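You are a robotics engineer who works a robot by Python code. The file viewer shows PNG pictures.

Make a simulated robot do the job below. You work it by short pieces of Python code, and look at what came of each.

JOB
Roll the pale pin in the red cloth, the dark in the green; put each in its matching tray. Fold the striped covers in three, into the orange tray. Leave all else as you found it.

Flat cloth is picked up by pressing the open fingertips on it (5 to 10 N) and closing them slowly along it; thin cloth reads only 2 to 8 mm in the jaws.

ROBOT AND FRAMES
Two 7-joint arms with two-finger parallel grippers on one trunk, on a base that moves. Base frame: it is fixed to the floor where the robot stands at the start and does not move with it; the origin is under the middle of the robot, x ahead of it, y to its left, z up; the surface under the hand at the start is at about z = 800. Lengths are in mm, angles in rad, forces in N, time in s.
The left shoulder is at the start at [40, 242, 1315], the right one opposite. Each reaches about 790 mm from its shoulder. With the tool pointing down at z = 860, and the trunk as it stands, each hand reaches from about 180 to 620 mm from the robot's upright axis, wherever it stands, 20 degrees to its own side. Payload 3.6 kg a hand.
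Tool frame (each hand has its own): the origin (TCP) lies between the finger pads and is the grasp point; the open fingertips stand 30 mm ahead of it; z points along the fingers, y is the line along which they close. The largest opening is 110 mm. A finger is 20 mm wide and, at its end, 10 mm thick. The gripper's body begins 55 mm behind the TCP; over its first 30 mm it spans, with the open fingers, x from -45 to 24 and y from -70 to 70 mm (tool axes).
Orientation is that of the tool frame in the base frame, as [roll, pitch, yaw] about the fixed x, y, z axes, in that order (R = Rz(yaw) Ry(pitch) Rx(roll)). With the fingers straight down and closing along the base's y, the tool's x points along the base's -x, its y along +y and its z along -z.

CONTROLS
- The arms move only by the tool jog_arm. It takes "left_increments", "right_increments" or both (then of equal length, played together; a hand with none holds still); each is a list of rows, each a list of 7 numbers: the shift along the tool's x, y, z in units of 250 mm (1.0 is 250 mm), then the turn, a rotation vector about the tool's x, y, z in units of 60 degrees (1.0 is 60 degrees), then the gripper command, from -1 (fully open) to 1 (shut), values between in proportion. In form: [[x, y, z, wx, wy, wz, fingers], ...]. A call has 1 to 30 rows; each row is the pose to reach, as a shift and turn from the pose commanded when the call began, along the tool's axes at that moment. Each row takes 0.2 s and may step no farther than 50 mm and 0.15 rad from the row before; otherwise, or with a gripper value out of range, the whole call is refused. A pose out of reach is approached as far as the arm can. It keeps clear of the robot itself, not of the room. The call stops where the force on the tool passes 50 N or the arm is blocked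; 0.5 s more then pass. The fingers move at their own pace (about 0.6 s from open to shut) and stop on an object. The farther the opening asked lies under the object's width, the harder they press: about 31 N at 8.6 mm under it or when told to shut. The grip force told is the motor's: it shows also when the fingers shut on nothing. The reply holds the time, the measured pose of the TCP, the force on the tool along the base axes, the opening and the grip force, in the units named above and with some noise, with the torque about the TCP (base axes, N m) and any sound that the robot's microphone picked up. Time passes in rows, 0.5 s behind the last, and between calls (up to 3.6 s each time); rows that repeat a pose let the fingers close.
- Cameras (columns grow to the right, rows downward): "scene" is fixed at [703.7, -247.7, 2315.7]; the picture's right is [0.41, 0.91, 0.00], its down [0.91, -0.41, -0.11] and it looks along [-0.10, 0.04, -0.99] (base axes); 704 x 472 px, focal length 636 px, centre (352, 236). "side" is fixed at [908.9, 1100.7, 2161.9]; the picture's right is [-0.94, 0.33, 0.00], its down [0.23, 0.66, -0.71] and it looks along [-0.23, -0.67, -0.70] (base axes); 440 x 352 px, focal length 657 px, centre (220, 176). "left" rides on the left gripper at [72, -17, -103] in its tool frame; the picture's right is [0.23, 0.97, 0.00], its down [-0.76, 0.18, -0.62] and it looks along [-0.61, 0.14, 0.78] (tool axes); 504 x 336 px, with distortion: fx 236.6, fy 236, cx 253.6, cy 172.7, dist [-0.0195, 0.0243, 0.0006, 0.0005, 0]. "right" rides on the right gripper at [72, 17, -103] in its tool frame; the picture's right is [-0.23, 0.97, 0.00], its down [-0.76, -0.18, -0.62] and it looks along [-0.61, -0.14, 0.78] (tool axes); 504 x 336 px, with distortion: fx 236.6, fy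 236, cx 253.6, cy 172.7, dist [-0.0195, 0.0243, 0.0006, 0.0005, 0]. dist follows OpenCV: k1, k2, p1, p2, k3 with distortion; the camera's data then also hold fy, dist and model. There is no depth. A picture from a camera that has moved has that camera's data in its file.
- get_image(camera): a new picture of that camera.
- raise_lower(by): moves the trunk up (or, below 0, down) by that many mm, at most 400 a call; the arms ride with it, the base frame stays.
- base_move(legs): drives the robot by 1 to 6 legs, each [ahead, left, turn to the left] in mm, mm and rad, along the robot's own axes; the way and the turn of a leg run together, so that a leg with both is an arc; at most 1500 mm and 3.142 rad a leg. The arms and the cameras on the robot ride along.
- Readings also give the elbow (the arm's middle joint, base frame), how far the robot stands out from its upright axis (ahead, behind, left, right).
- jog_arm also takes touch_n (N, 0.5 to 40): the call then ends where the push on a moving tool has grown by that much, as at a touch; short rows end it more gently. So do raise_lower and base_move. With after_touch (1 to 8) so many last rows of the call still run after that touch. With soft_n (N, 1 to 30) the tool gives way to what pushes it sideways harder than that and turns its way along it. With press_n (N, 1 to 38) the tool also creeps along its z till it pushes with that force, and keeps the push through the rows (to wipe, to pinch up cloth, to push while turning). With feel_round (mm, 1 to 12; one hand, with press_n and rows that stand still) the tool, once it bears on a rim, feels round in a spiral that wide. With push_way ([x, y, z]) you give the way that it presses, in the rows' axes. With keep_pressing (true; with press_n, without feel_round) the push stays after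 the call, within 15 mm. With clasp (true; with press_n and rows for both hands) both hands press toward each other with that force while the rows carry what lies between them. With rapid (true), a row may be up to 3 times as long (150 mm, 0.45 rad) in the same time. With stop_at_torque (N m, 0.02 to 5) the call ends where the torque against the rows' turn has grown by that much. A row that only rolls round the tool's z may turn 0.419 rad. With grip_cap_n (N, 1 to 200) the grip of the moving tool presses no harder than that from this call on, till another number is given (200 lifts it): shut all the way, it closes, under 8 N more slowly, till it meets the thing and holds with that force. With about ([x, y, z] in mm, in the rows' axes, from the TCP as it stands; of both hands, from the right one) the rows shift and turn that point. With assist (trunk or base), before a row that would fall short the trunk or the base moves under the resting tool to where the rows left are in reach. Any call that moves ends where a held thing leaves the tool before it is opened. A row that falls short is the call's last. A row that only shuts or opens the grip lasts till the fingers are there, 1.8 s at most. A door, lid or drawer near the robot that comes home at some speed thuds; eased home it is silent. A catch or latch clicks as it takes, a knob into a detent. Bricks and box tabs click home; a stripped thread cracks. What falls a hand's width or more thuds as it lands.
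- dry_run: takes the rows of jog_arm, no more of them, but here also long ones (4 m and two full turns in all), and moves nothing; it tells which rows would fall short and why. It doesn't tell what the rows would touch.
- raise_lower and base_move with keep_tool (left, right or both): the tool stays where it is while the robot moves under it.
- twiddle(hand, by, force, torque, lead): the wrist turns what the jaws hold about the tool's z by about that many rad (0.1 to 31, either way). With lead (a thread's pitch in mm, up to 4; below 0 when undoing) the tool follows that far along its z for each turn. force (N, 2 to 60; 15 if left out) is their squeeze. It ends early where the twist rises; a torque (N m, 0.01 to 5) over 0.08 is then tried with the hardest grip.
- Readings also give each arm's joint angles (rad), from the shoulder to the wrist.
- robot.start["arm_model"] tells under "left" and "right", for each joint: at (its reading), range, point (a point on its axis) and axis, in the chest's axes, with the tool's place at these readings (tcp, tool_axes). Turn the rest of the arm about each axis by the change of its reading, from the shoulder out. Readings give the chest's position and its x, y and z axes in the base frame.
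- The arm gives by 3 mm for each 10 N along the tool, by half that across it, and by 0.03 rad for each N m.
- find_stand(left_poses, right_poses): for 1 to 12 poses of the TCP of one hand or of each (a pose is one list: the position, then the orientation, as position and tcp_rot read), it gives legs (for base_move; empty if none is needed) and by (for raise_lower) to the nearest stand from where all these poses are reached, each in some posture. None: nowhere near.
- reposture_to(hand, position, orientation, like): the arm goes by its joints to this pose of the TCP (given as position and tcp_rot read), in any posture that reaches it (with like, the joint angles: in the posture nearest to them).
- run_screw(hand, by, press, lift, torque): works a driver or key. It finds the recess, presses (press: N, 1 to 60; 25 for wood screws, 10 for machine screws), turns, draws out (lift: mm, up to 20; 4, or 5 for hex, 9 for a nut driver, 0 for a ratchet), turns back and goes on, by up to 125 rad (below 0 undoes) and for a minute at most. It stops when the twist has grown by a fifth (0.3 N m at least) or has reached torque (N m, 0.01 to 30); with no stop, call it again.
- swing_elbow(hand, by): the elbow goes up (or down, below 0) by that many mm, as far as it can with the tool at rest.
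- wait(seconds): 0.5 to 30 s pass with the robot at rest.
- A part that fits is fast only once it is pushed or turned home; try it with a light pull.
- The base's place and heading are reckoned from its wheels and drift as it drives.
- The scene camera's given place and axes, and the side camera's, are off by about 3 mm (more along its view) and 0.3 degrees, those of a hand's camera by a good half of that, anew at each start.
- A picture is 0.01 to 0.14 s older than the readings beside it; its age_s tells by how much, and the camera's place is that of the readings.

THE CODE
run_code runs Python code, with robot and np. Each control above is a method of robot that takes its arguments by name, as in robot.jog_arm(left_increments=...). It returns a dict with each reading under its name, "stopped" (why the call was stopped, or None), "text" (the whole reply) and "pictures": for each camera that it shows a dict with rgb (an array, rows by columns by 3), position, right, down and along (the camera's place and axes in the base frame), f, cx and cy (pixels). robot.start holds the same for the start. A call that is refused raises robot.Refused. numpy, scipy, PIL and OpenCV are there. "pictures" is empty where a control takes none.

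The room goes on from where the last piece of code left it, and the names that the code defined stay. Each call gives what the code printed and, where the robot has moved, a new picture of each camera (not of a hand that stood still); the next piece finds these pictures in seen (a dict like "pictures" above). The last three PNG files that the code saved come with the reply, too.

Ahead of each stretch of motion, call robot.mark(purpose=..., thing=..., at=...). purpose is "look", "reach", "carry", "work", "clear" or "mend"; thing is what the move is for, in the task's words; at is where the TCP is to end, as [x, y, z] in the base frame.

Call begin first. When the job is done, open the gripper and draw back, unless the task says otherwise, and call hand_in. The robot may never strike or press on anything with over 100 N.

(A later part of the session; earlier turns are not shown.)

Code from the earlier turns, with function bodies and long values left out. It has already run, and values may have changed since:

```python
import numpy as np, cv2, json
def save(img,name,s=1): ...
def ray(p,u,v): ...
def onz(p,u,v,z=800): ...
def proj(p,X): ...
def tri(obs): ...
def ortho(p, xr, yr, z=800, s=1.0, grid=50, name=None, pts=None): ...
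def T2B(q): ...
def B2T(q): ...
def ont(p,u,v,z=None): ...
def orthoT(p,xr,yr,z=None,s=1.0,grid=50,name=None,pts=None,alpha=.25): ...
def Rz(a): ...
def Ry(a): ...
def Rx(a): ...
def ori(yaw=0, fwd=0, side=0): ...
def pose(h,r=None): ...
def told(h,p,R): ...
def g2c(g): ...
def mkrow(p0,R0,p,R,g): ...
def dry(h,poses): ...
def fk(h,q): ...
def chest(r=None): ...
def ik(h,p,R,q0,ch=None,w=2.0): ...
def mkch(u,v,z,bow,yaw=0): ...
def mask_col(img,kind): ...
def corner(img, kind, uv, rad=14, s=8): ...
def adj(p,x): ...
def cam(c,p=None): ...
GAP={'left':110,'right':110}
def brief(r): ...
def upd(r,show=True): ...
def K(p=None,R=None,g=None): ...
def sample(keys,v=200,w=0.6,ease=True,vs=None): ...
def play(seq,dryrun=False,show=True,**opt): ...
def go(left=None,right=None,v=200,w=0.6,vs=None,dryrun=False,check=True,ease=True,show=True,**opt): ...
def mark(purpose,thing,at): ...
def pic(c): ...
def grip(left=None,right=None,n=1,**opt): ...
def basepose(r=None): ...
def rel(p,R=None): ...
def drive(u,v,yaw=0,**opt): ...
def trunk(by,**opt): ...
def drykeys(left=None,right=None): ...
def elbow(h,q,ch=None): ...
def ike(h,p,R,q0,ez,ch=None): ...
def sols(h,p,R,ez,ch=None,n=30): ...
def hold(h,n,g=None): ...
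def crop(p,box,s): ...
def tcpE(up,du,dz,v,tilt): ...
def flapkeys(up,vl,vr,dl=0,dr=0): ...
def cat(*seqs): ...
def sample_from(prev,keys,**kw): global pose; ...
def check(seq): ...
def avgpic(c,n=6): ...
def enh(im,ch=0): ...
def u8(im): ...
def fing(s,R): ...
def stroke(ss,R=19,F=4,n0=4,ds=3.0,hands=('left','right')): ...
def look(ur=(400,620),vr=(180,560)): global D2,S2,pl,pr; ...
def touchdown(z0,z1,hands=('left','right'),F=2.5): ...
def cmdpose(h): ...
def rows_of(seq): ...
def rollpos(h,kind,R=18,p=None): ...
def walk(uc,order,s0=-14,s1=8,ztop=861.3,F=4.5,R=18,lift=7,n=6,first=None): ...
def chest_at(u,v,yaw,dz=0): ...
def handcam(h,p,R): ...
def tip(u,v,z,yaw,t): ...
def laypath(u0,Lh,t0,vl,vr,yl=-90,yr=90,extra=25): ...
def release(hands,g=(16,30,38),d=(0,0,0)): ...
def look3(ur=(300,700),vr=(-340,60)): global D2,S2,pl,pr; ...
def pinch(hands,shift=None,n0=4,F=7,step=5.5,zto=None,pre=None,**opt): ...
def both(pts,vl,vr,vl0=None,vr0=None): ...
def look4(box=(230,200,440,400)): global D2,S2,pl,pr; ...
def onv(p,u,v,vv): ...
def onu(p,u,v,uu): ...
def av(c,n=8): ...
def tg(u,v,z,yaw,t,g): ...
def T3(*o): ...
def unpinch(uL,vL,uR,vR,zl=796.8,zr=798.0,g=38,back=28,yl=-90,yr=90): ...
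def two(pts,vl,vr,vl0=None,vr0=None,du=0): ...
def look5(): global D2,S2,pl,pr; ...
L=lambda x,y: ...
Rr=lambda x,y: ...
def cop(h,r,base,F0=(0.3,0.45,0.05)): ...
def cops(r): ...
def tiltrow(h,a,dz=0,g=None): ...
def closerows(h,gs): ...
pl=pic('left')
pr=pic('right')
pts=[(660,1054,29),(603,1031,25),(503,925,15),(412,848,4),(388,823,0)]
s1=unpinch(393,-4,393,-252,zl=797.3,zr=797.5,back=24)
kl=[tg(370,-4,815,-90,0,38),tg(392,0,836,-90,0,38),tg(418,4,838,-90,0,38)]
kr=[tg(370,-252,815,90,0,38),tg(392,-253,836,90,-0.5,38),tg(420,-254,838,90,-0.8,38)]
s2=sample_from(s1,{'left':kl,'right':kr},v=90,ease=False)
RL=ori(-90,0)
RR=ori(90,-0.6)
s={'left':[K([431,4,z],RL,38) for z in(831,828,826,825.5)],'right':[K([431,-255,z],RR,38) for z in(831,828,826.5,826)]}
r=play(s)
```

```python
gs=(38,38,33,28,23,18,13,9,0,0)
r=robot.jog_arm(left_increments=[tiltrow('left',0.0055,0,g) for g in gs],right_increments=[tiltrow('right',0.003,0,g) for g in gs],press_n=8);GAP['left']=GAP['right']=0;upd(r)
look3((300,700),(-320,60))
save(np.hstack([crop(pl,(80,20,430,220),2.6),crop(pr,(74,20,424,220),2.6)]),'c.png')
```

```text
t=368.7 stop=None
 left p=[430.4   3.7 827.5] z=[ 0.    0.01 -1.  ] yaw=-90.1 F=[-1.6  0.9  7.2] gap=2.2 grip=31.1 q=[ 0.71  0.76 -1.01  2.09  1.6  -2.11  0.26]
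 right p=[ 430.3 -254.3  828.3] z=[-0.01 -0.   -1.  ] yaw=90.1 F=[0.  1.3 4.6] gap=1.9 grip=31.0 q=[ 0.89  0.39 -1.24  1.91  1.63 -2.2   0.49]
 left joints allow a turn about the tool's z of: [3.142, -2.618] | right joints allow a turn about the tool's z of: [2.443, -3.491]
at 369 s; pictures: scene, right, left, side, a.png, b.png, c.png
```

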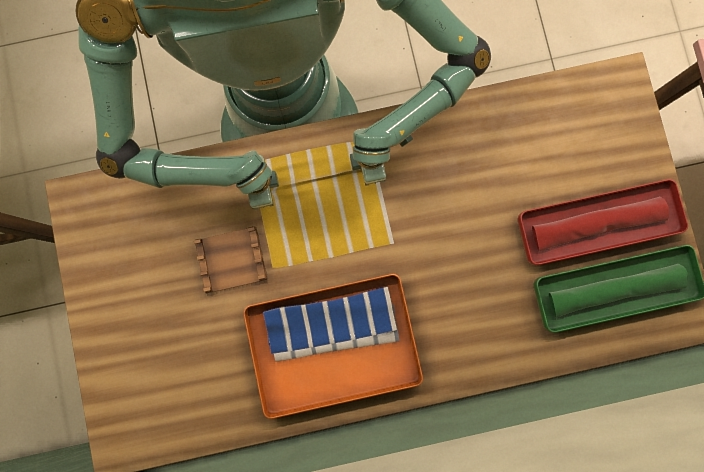

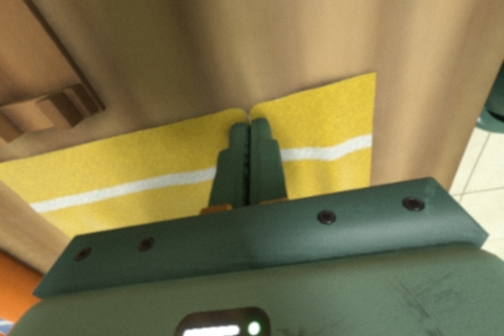

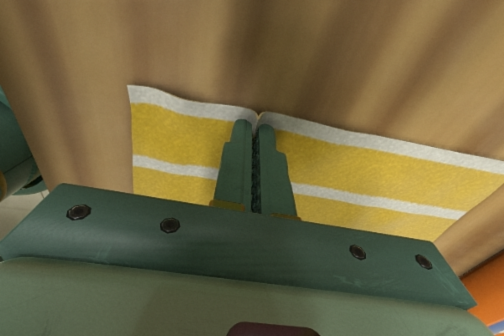

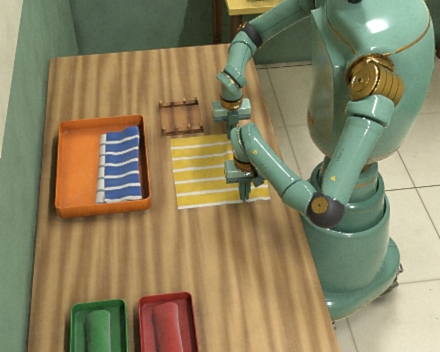

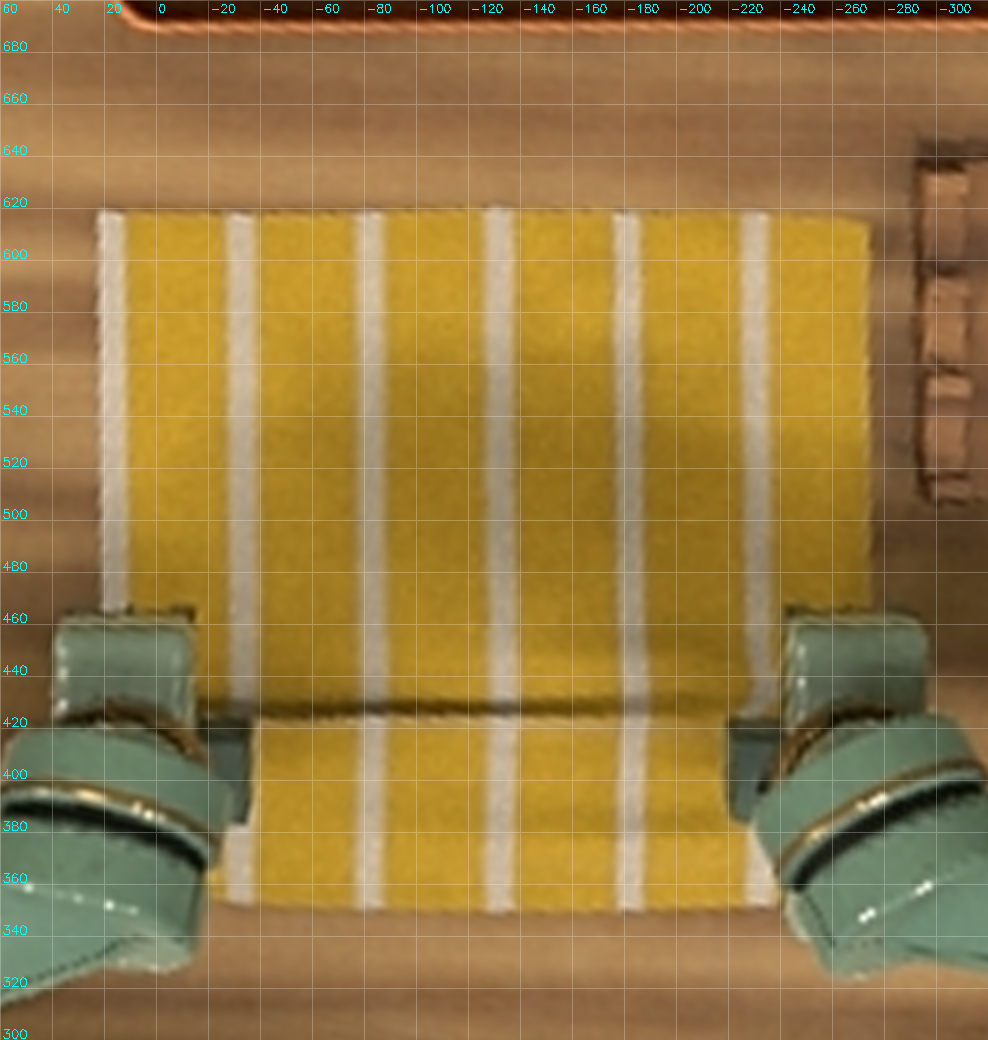

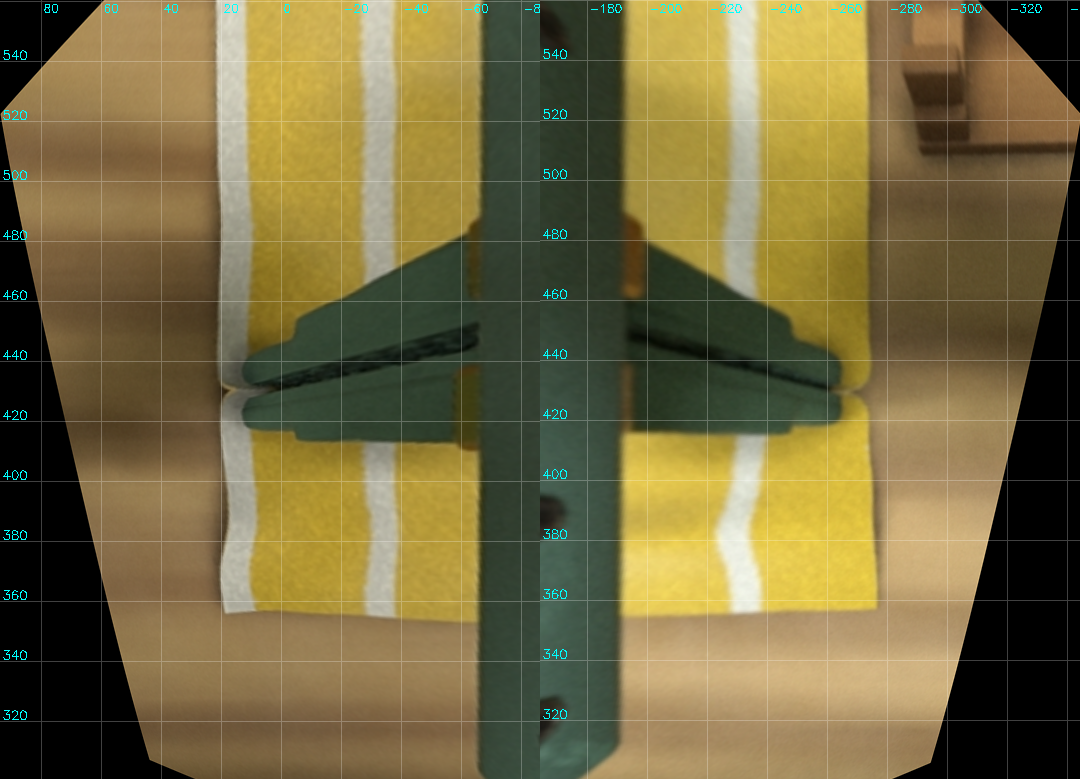

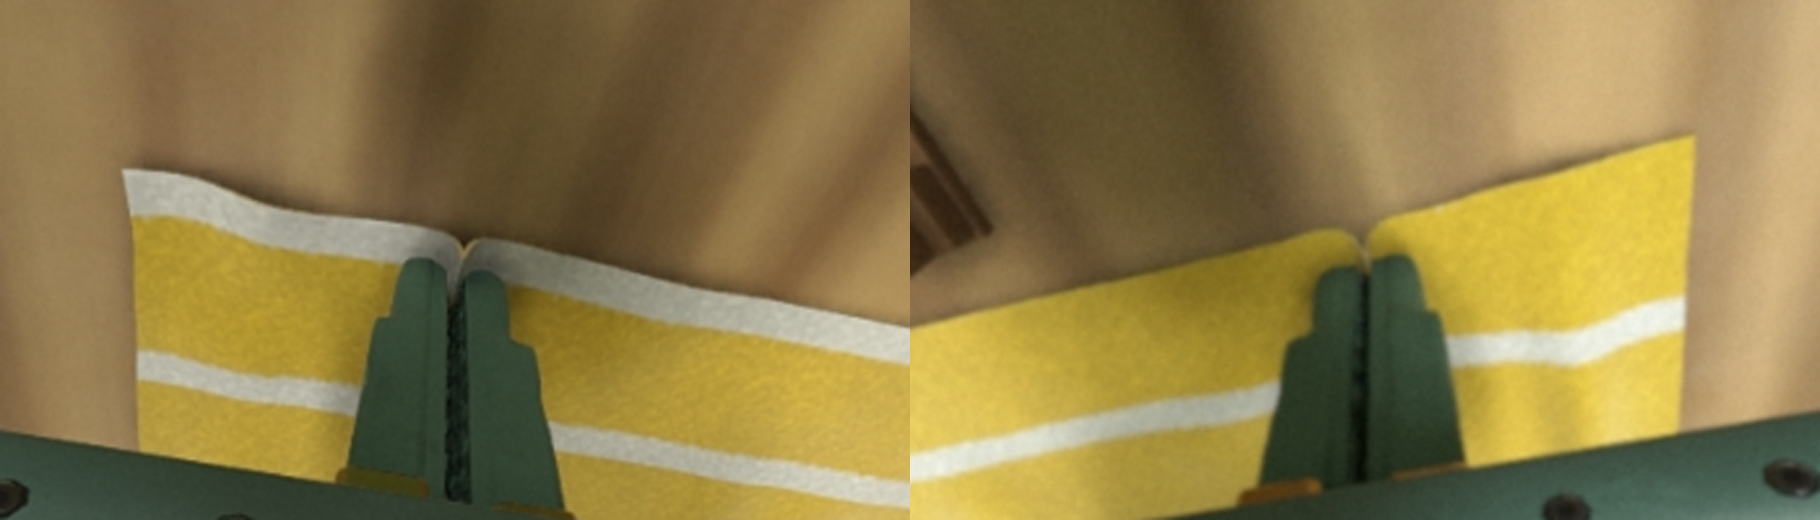

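```python
kl,kr=two([(436,832,2,0,0),(492,955,12,.08,1),(570,1045,22,.45,4),(670,1066,31,.9,7),(720,1060,34,1,9),(738,1048,35,1,9)],-33,-292,4,-254.5)
mark('carry','yellow striped cover',kr[-1][0])
r=go(left=kl,right=kr,vs=[110,190,200,170,100,50])
S2=pic('scene');D2=pic('side');pl=pic('left');pr=pic('right')
save(np.hstack([crop(S2,(230,230,430,380),5),crop(D2,(80,70,200,220),5)]),'a.png')
save(np.hstack([crop(pl,(100,0,320,220),4),crop(pr,(180,0,400,220),4)]),'b.png')
```

```text
t=372.7 stop=None
 left p=[ 727.2  -31.1 1070.3] z=[ 0.57 -0.   -0.82] yaw=-92.4 F=[-0.2  0.5  1.4] gap=2.2 grip=30.5 q=[ 1.31  0.34 -0.78  1.4   1.27 -2.   -0.28]
 right p=[ 718.5 -292.6 1070.2] z=[ 0.57 -0.   -0.82] yaw=87.6 F=[0.1 1.5 0.2] gap=1.9 grip=30.7 q=[ 1.36  0.21 -0.87  1.35  1.25 -1.98 -0.15]
 left joints allow a turn about the tool's z of: [2.793, -4.014] | right joints allow a turn about the tool's z of: [3.665, -2.793]
at 373 s; pictures: scene, right, left, side, a.png, b.png
```

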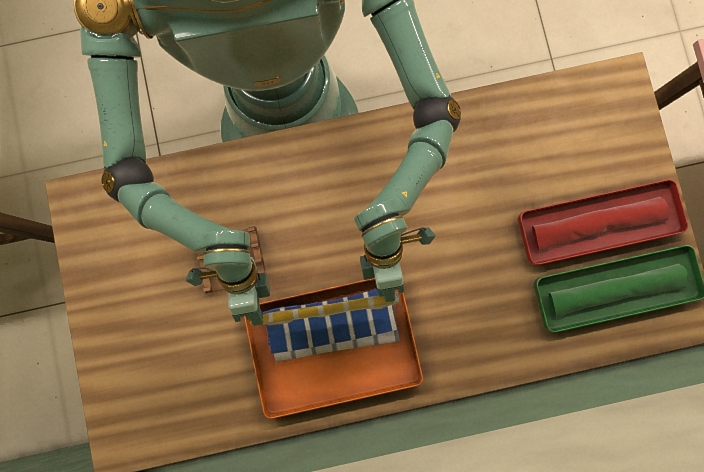

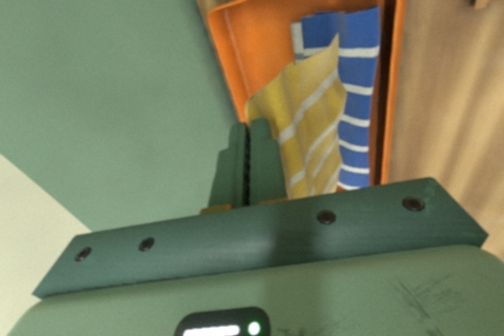

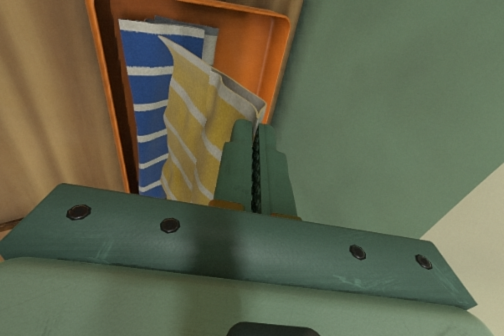

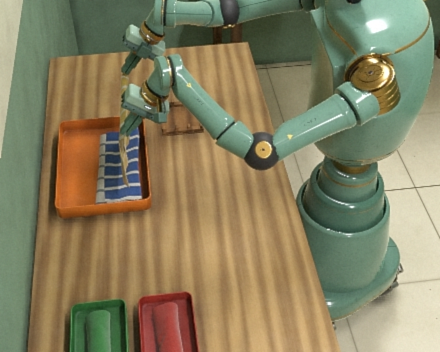

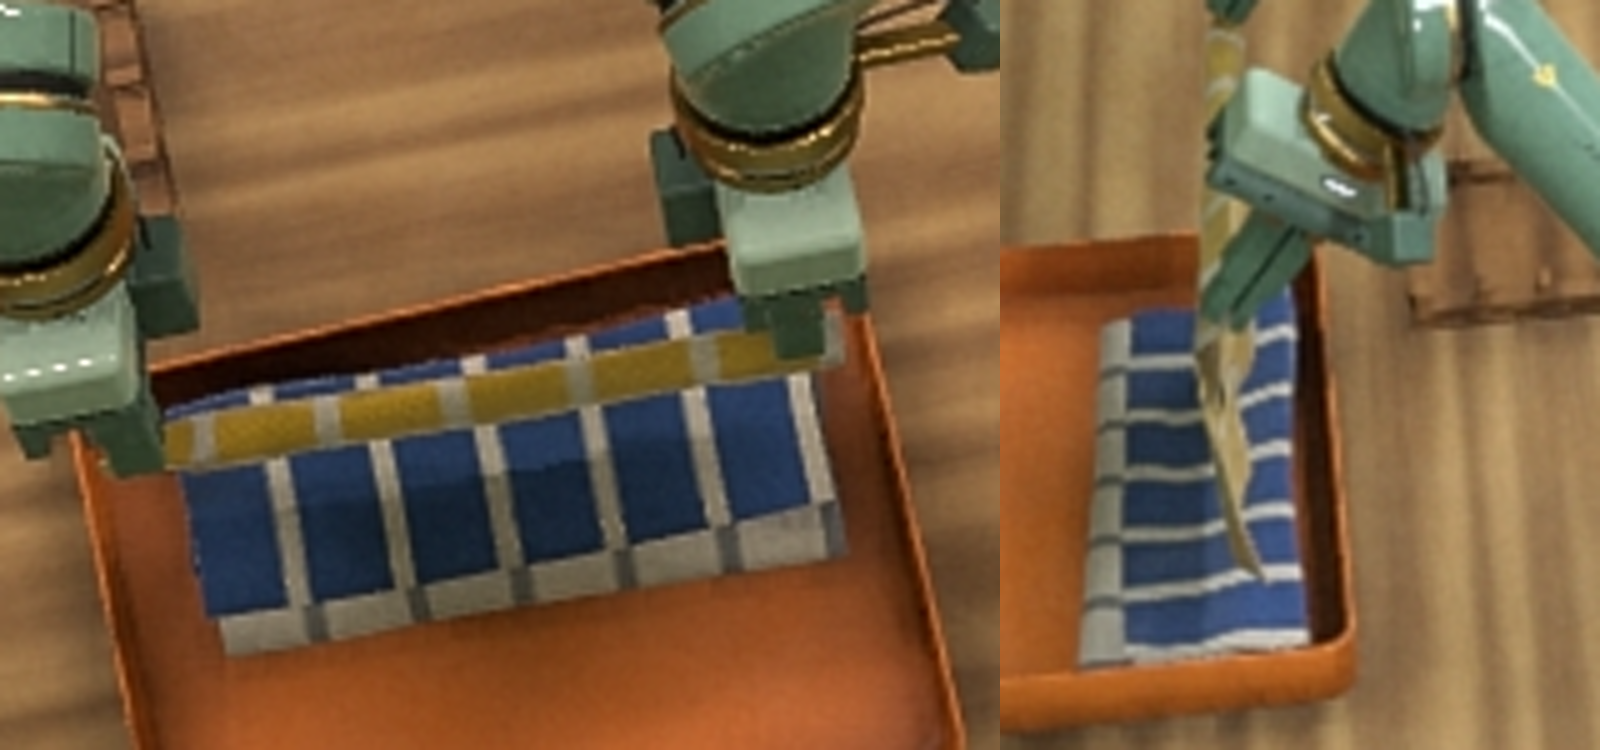

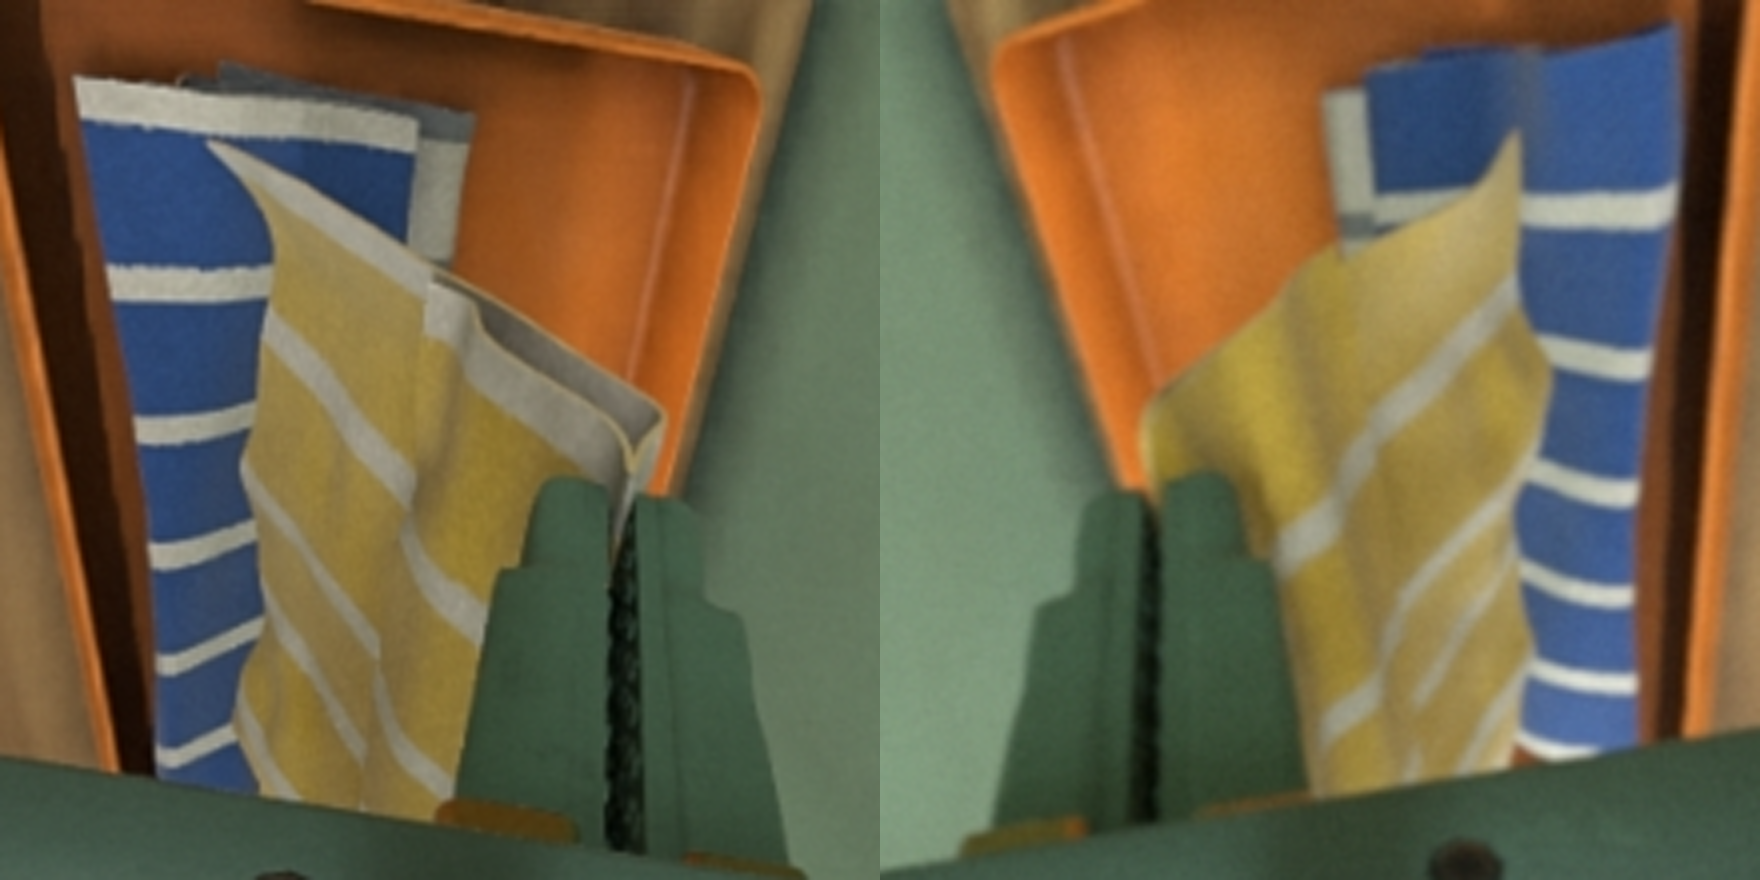

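```python
print('L bottom',T3((pl,100+208/4,142/4),(D2,80+264/5,70+580/5)))
for z in (854,860,866):
    print(z,[np.round(ont(pl,100+x/4,y/4,z),0)[:2] for x,y in((208,142),(264,328),(242,472),(264,600),(235,712))],[np.round(ont(pr,180+(x-880)/4,y/4,z),0)[:2] for x,y in((1518,130),(1517,290),(1535,465),(1516,555),(1532,668))])
print('blue near-left',T3((pl,100+75/4,77/4),(D2,80+308/5,70+630/5)))
print('blue far-left',T3((pl,100+418/4,120/4),(D2,80+128/5,70+648/5)))
for (xl,yl),(xs,ys) in zip(((108,282),(137,432),(150,557),(158,665),(160,758)),((1300,570),(1292,510),(1290,447),(1290,388),(1293,330))):
    print('blue near stripe',T3((pl,100+xl/4,yl/4),(D2,80+(xs-1000)/5,70+ys/5)))
S2=pic('scene');D2=pic('side');pl=pic('left');pr=pic('right')
save(np.hstack([crop(pl,(100,0,320,220),4),crop(pr,(180,0,400,220),4)]),'b.png')
```

```text
L bottom (array([735.7, -18.3, 867.3]), [array([1.2, 0.5]), array([0.4, 0.1])])
854 [array([738., -21.]), array([751., -71.]), array([ 743., -118.]), array([ 748., -171.]), array([ 735., -222.])] [array([ 746., -301.]), array([ 748., -258.]), array([ 744., -199.]), array([ 752., -162.]), array([ 748., -110.])]
860 [array([737., -20.]), array([749., -68.]), array([ 741., -115.]), array([ 746., -167.]), array([ 733., -217.])] [array([ 743., -302.]), array([ 745., -260.]), array([ 742., -203.]), array([ 750., -166.]), array([ 746., -115.])]
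866 [array([735., -18.]), array([748., -66.]), array([ 739., -112.]), array([ 744., -163.]), array([ 732., -211.])] [array([ 741., -304.]), array([ 743., -262.]), array([ 740., -206.]), array([ 747., -171.]), array([ 744., -120.])]
blue near-left (array([714.5, -14.1, 828.8]), [array([1.8, 0.6]), array([0.6, 0.1])])
blue far-left (array([814.4, -16.5, 824.8]), [array([1.5, 1. ]), array([0.7, 0.3])])
blue near stripe (array([717. , -68.5, 821.8]), [array([1.6, 0.4]), array([0.6, 0.1])])
blue near stripe (array([ 719.4, -117.6,  822.3]), [array([1.2, 0.3]), array([0.5, 0.1])])
blue near stripe (array([ 717.5, -162.4,  830. ]), [array([1.4, 0.4]), array([0.6, 0.2])])
blue near stripe (array([ 714.9, -208.7,  834.3]), [array([1.4, 0.5]), array([0.6, 0.3])])
blue near stripe (array([ 710.1, -251.4,  841.5]), [array([1.7, 0.9]), array([0.7, 0.6])])
at 374 s; pictures: b.png
```

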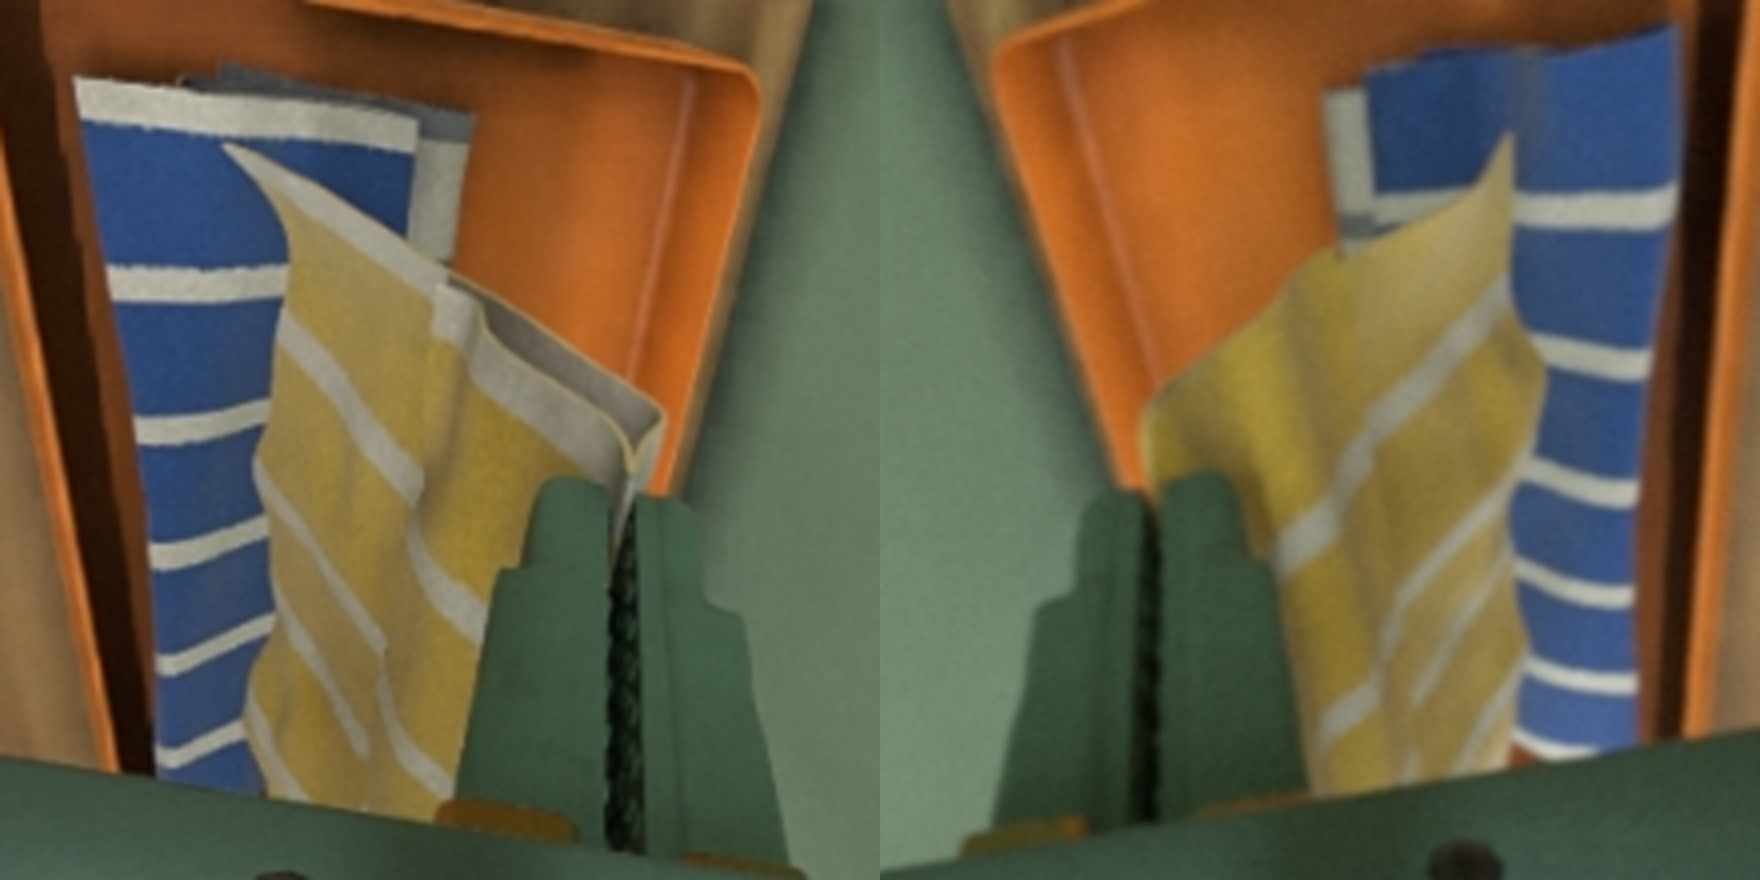

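```python
kl,kr=two([(724,1024,35,1,9),(740,1011,35,1,9),(764,1000,37,1,9),(790,970,41,1,9),(822,930,47,1,9),(829,905,49,1,9)],-32,-291)
mark('work','yellow striped cover',kr[-1][0])
r=go(left=kl,right=kr,vs=[55,55,70,90,90,60])
look5()
```

```text
t=377.5 stop=None
 left p=[811.3 -32.3 924.7] z=[ 0.75 -0.   -0.66] yaw=-92.8 F=[0.3 1.1 2.3] gap=2.2 grip=31.2 q=[ 1.18  0.23 -0.94  0.93  0.65 -1.06 -0.61]
 right p=[ 801.8 -291.4  924.5] z=[ 0.76 -0.01 -0.65] yaw=87.0 F=[-0.3  0.8  0.2] gap=1.9 grip=30.8 q=[ 1.24  0.1  -1.07  0.86  0.62 -1.06 -0.42]
 left joints allow a turn about the tool's z of: [2.793, -4.538] | right joints allow a turn about the tool's z of: [4.189, -2.967]
at 378 s; pictures: scene, right, left, side, a.png, b.png, c.png
```

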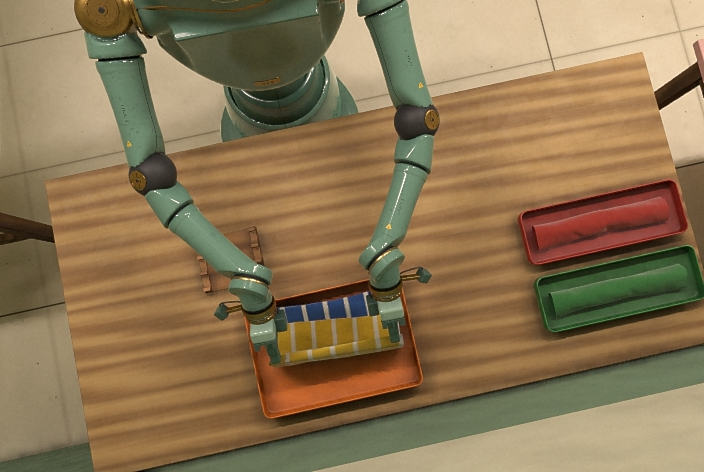

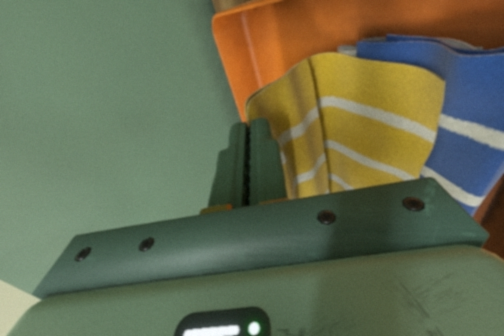

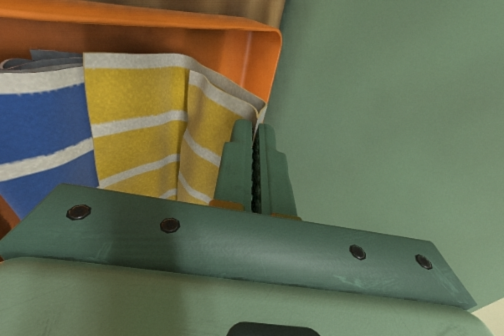

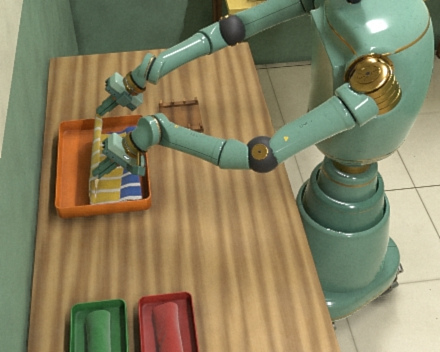

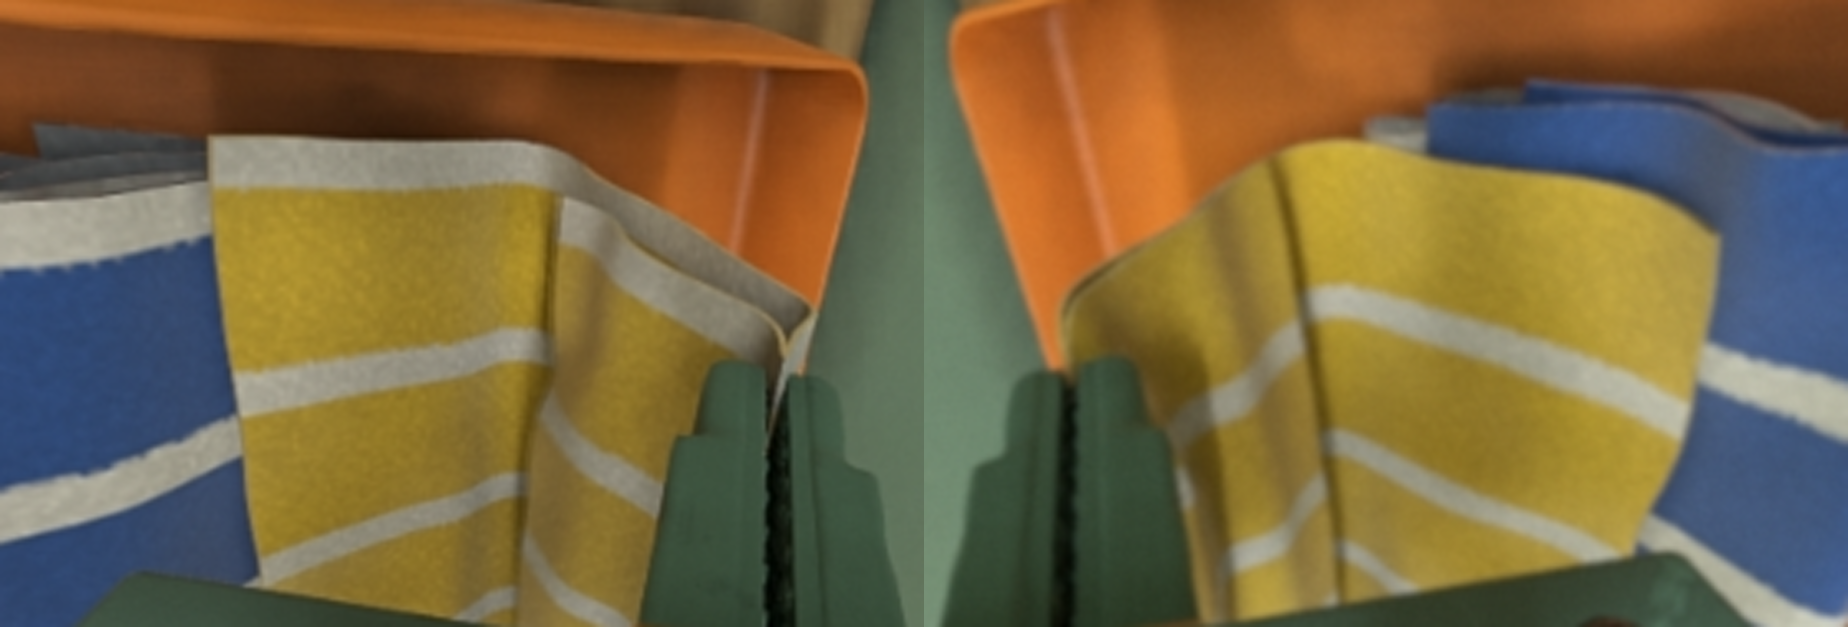

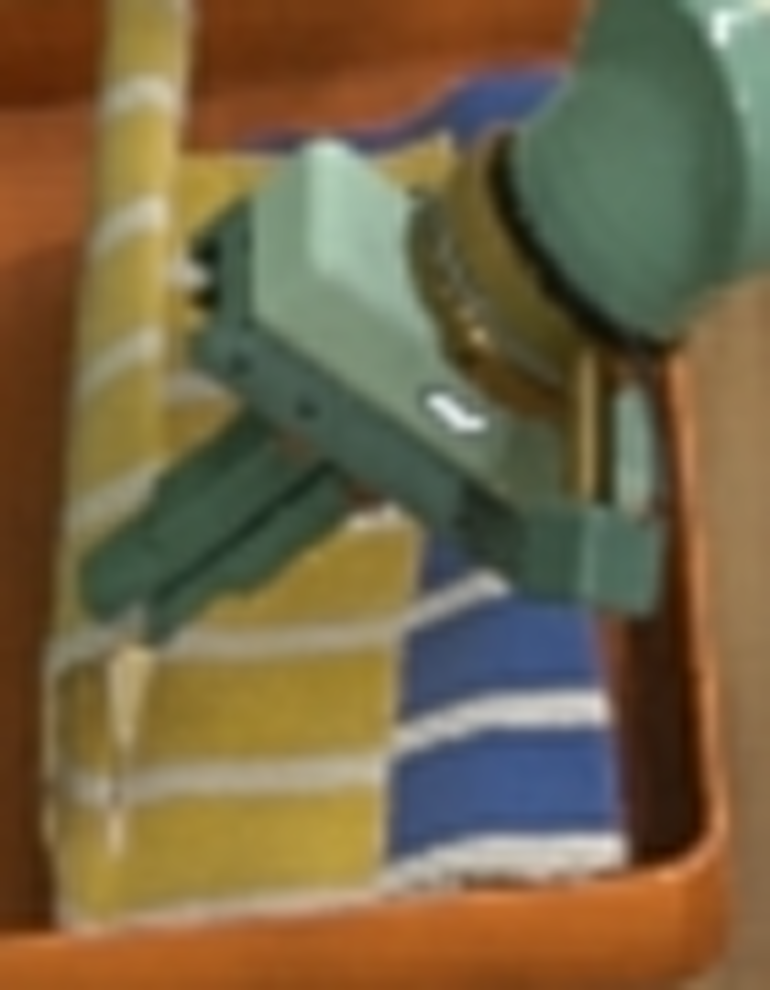

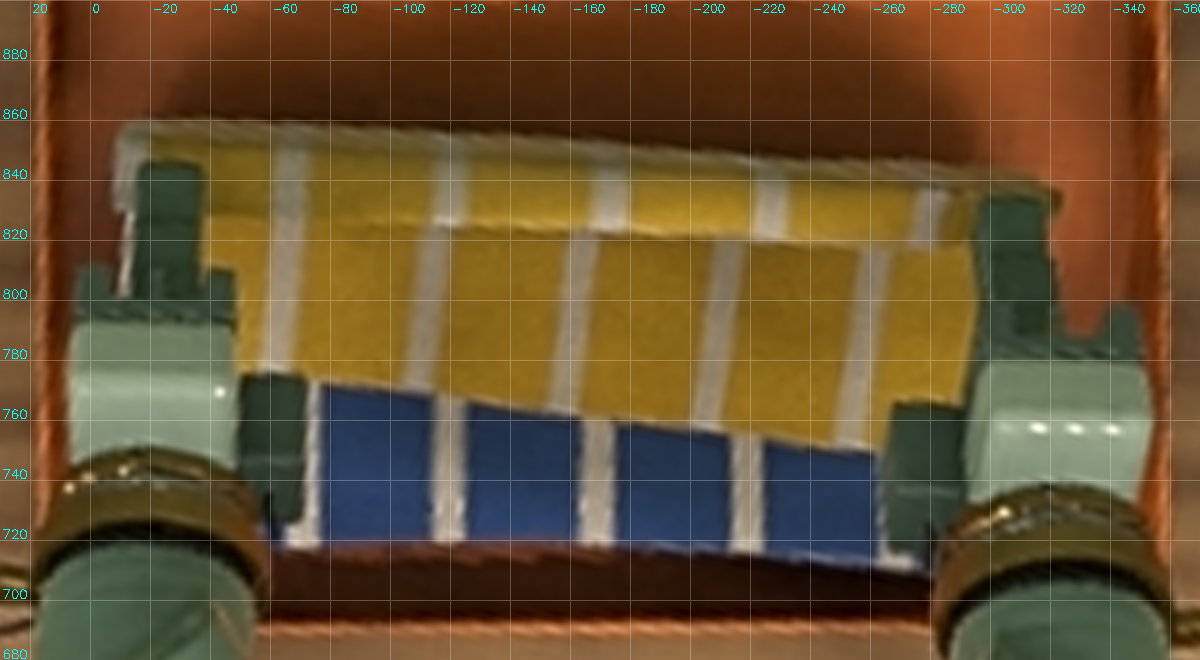

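```python
print('C left',T3((pl,*L(208,135)),(D2,85+383/11,120+880/11)), [np.round(ont(pl,*L(208,135),z),0) for z in(815,822)])
print('C right',T3((pr,*Rr(1720,235)),(D2,85+447/11,120+130/11)), [np.round(ont(pr,*Rr(1720,235),z),0) for z in(822,830)])
print('flap left',T3((pl,*L(562,197)),(D2,85+116/11,120+858/11)))
print('long L',[np.round(onv(pl,*L(x,y),-14),0) for x,y in((530,143),(700,235),(812,310))])
for uL,t in((852,56),(858,60),(862,64),(868,68)):
    kl,kr=two([((uL+830)/2,900,t,1,uL-830),((uL+830)/2,880,t,1,uL-830)],-34,-291)
    go(left=kl,right=kr,v=60,dryrun=True)
```

```text
C left (array([774.7,  -4.9, 830.1]), [array([5.1, 1.8]), array([0.7, 0.3])]) [array([777.,  -8., 815.]), array([775.,  -6., 822.])]
C right (array([ 751.1, -297.4,  825.9]), [array([-1. , -0.1]), array([ 0.1, -0. ])]) [array([ 752., -296.,  822.]), array([ 750., -299.,  830.])]
flap left (array([841.9, -19.8, 831.1]), [array([2.1, 1.9]), array([0.4, 0.5])])
long L [array([849., -14., 807.]), array([846., -14., 869.]), array([840., -14., 905.])]
5 rows: every row is in reach
5 rows: every row is in reach
5 rows: every row is in reach
6 rows: every row is in reach
at 378 s; pictures: scene, side
```

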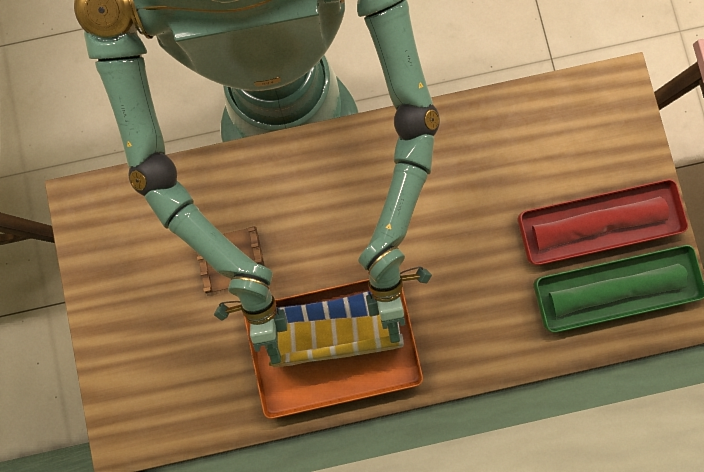

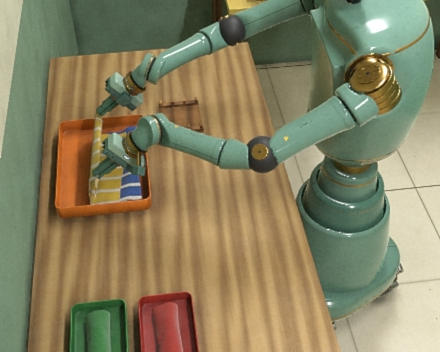

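```python
kl,kr=two([(842,899,56,1,23),(844,888,57,1,24),(842,876,57,1,24)],-32,-290)
mark('work','yellow striped cover',kr[-1][0])
r=go(left=kl,right=kr,vs=[50,40,35],ease=False)
look5()
```

```text
t=379.9 stop=None
 left p=[828.5 -31.1 893.1] z=[ 0.84  0.   -0.54] yaw=-100.0 F=[0.2 1.1 2.3] gap=2.2 grip=31.1 q=[ 1.16  0.18 -1.01  0.76  0.37 -0.75 -0.58]
 right p=[ 805.  -290.1  892. ] z=[ 0.84  0.01 -0.54] yaw=79.9 F=[0.3 1.2 0.2] gap=1.9 grip=31.2 q=[ 1.17  0.09 -1.1   0.81  0.34 -0.84 -0.25]
 left joints allow a turn about the tool's z of: [3.316, -4.887] | right joints allow a turn about the tool's z of: [4.189, -3.491]
at 381 s; pictures: scene, right, left, side, a.png, b.png, c.png
```

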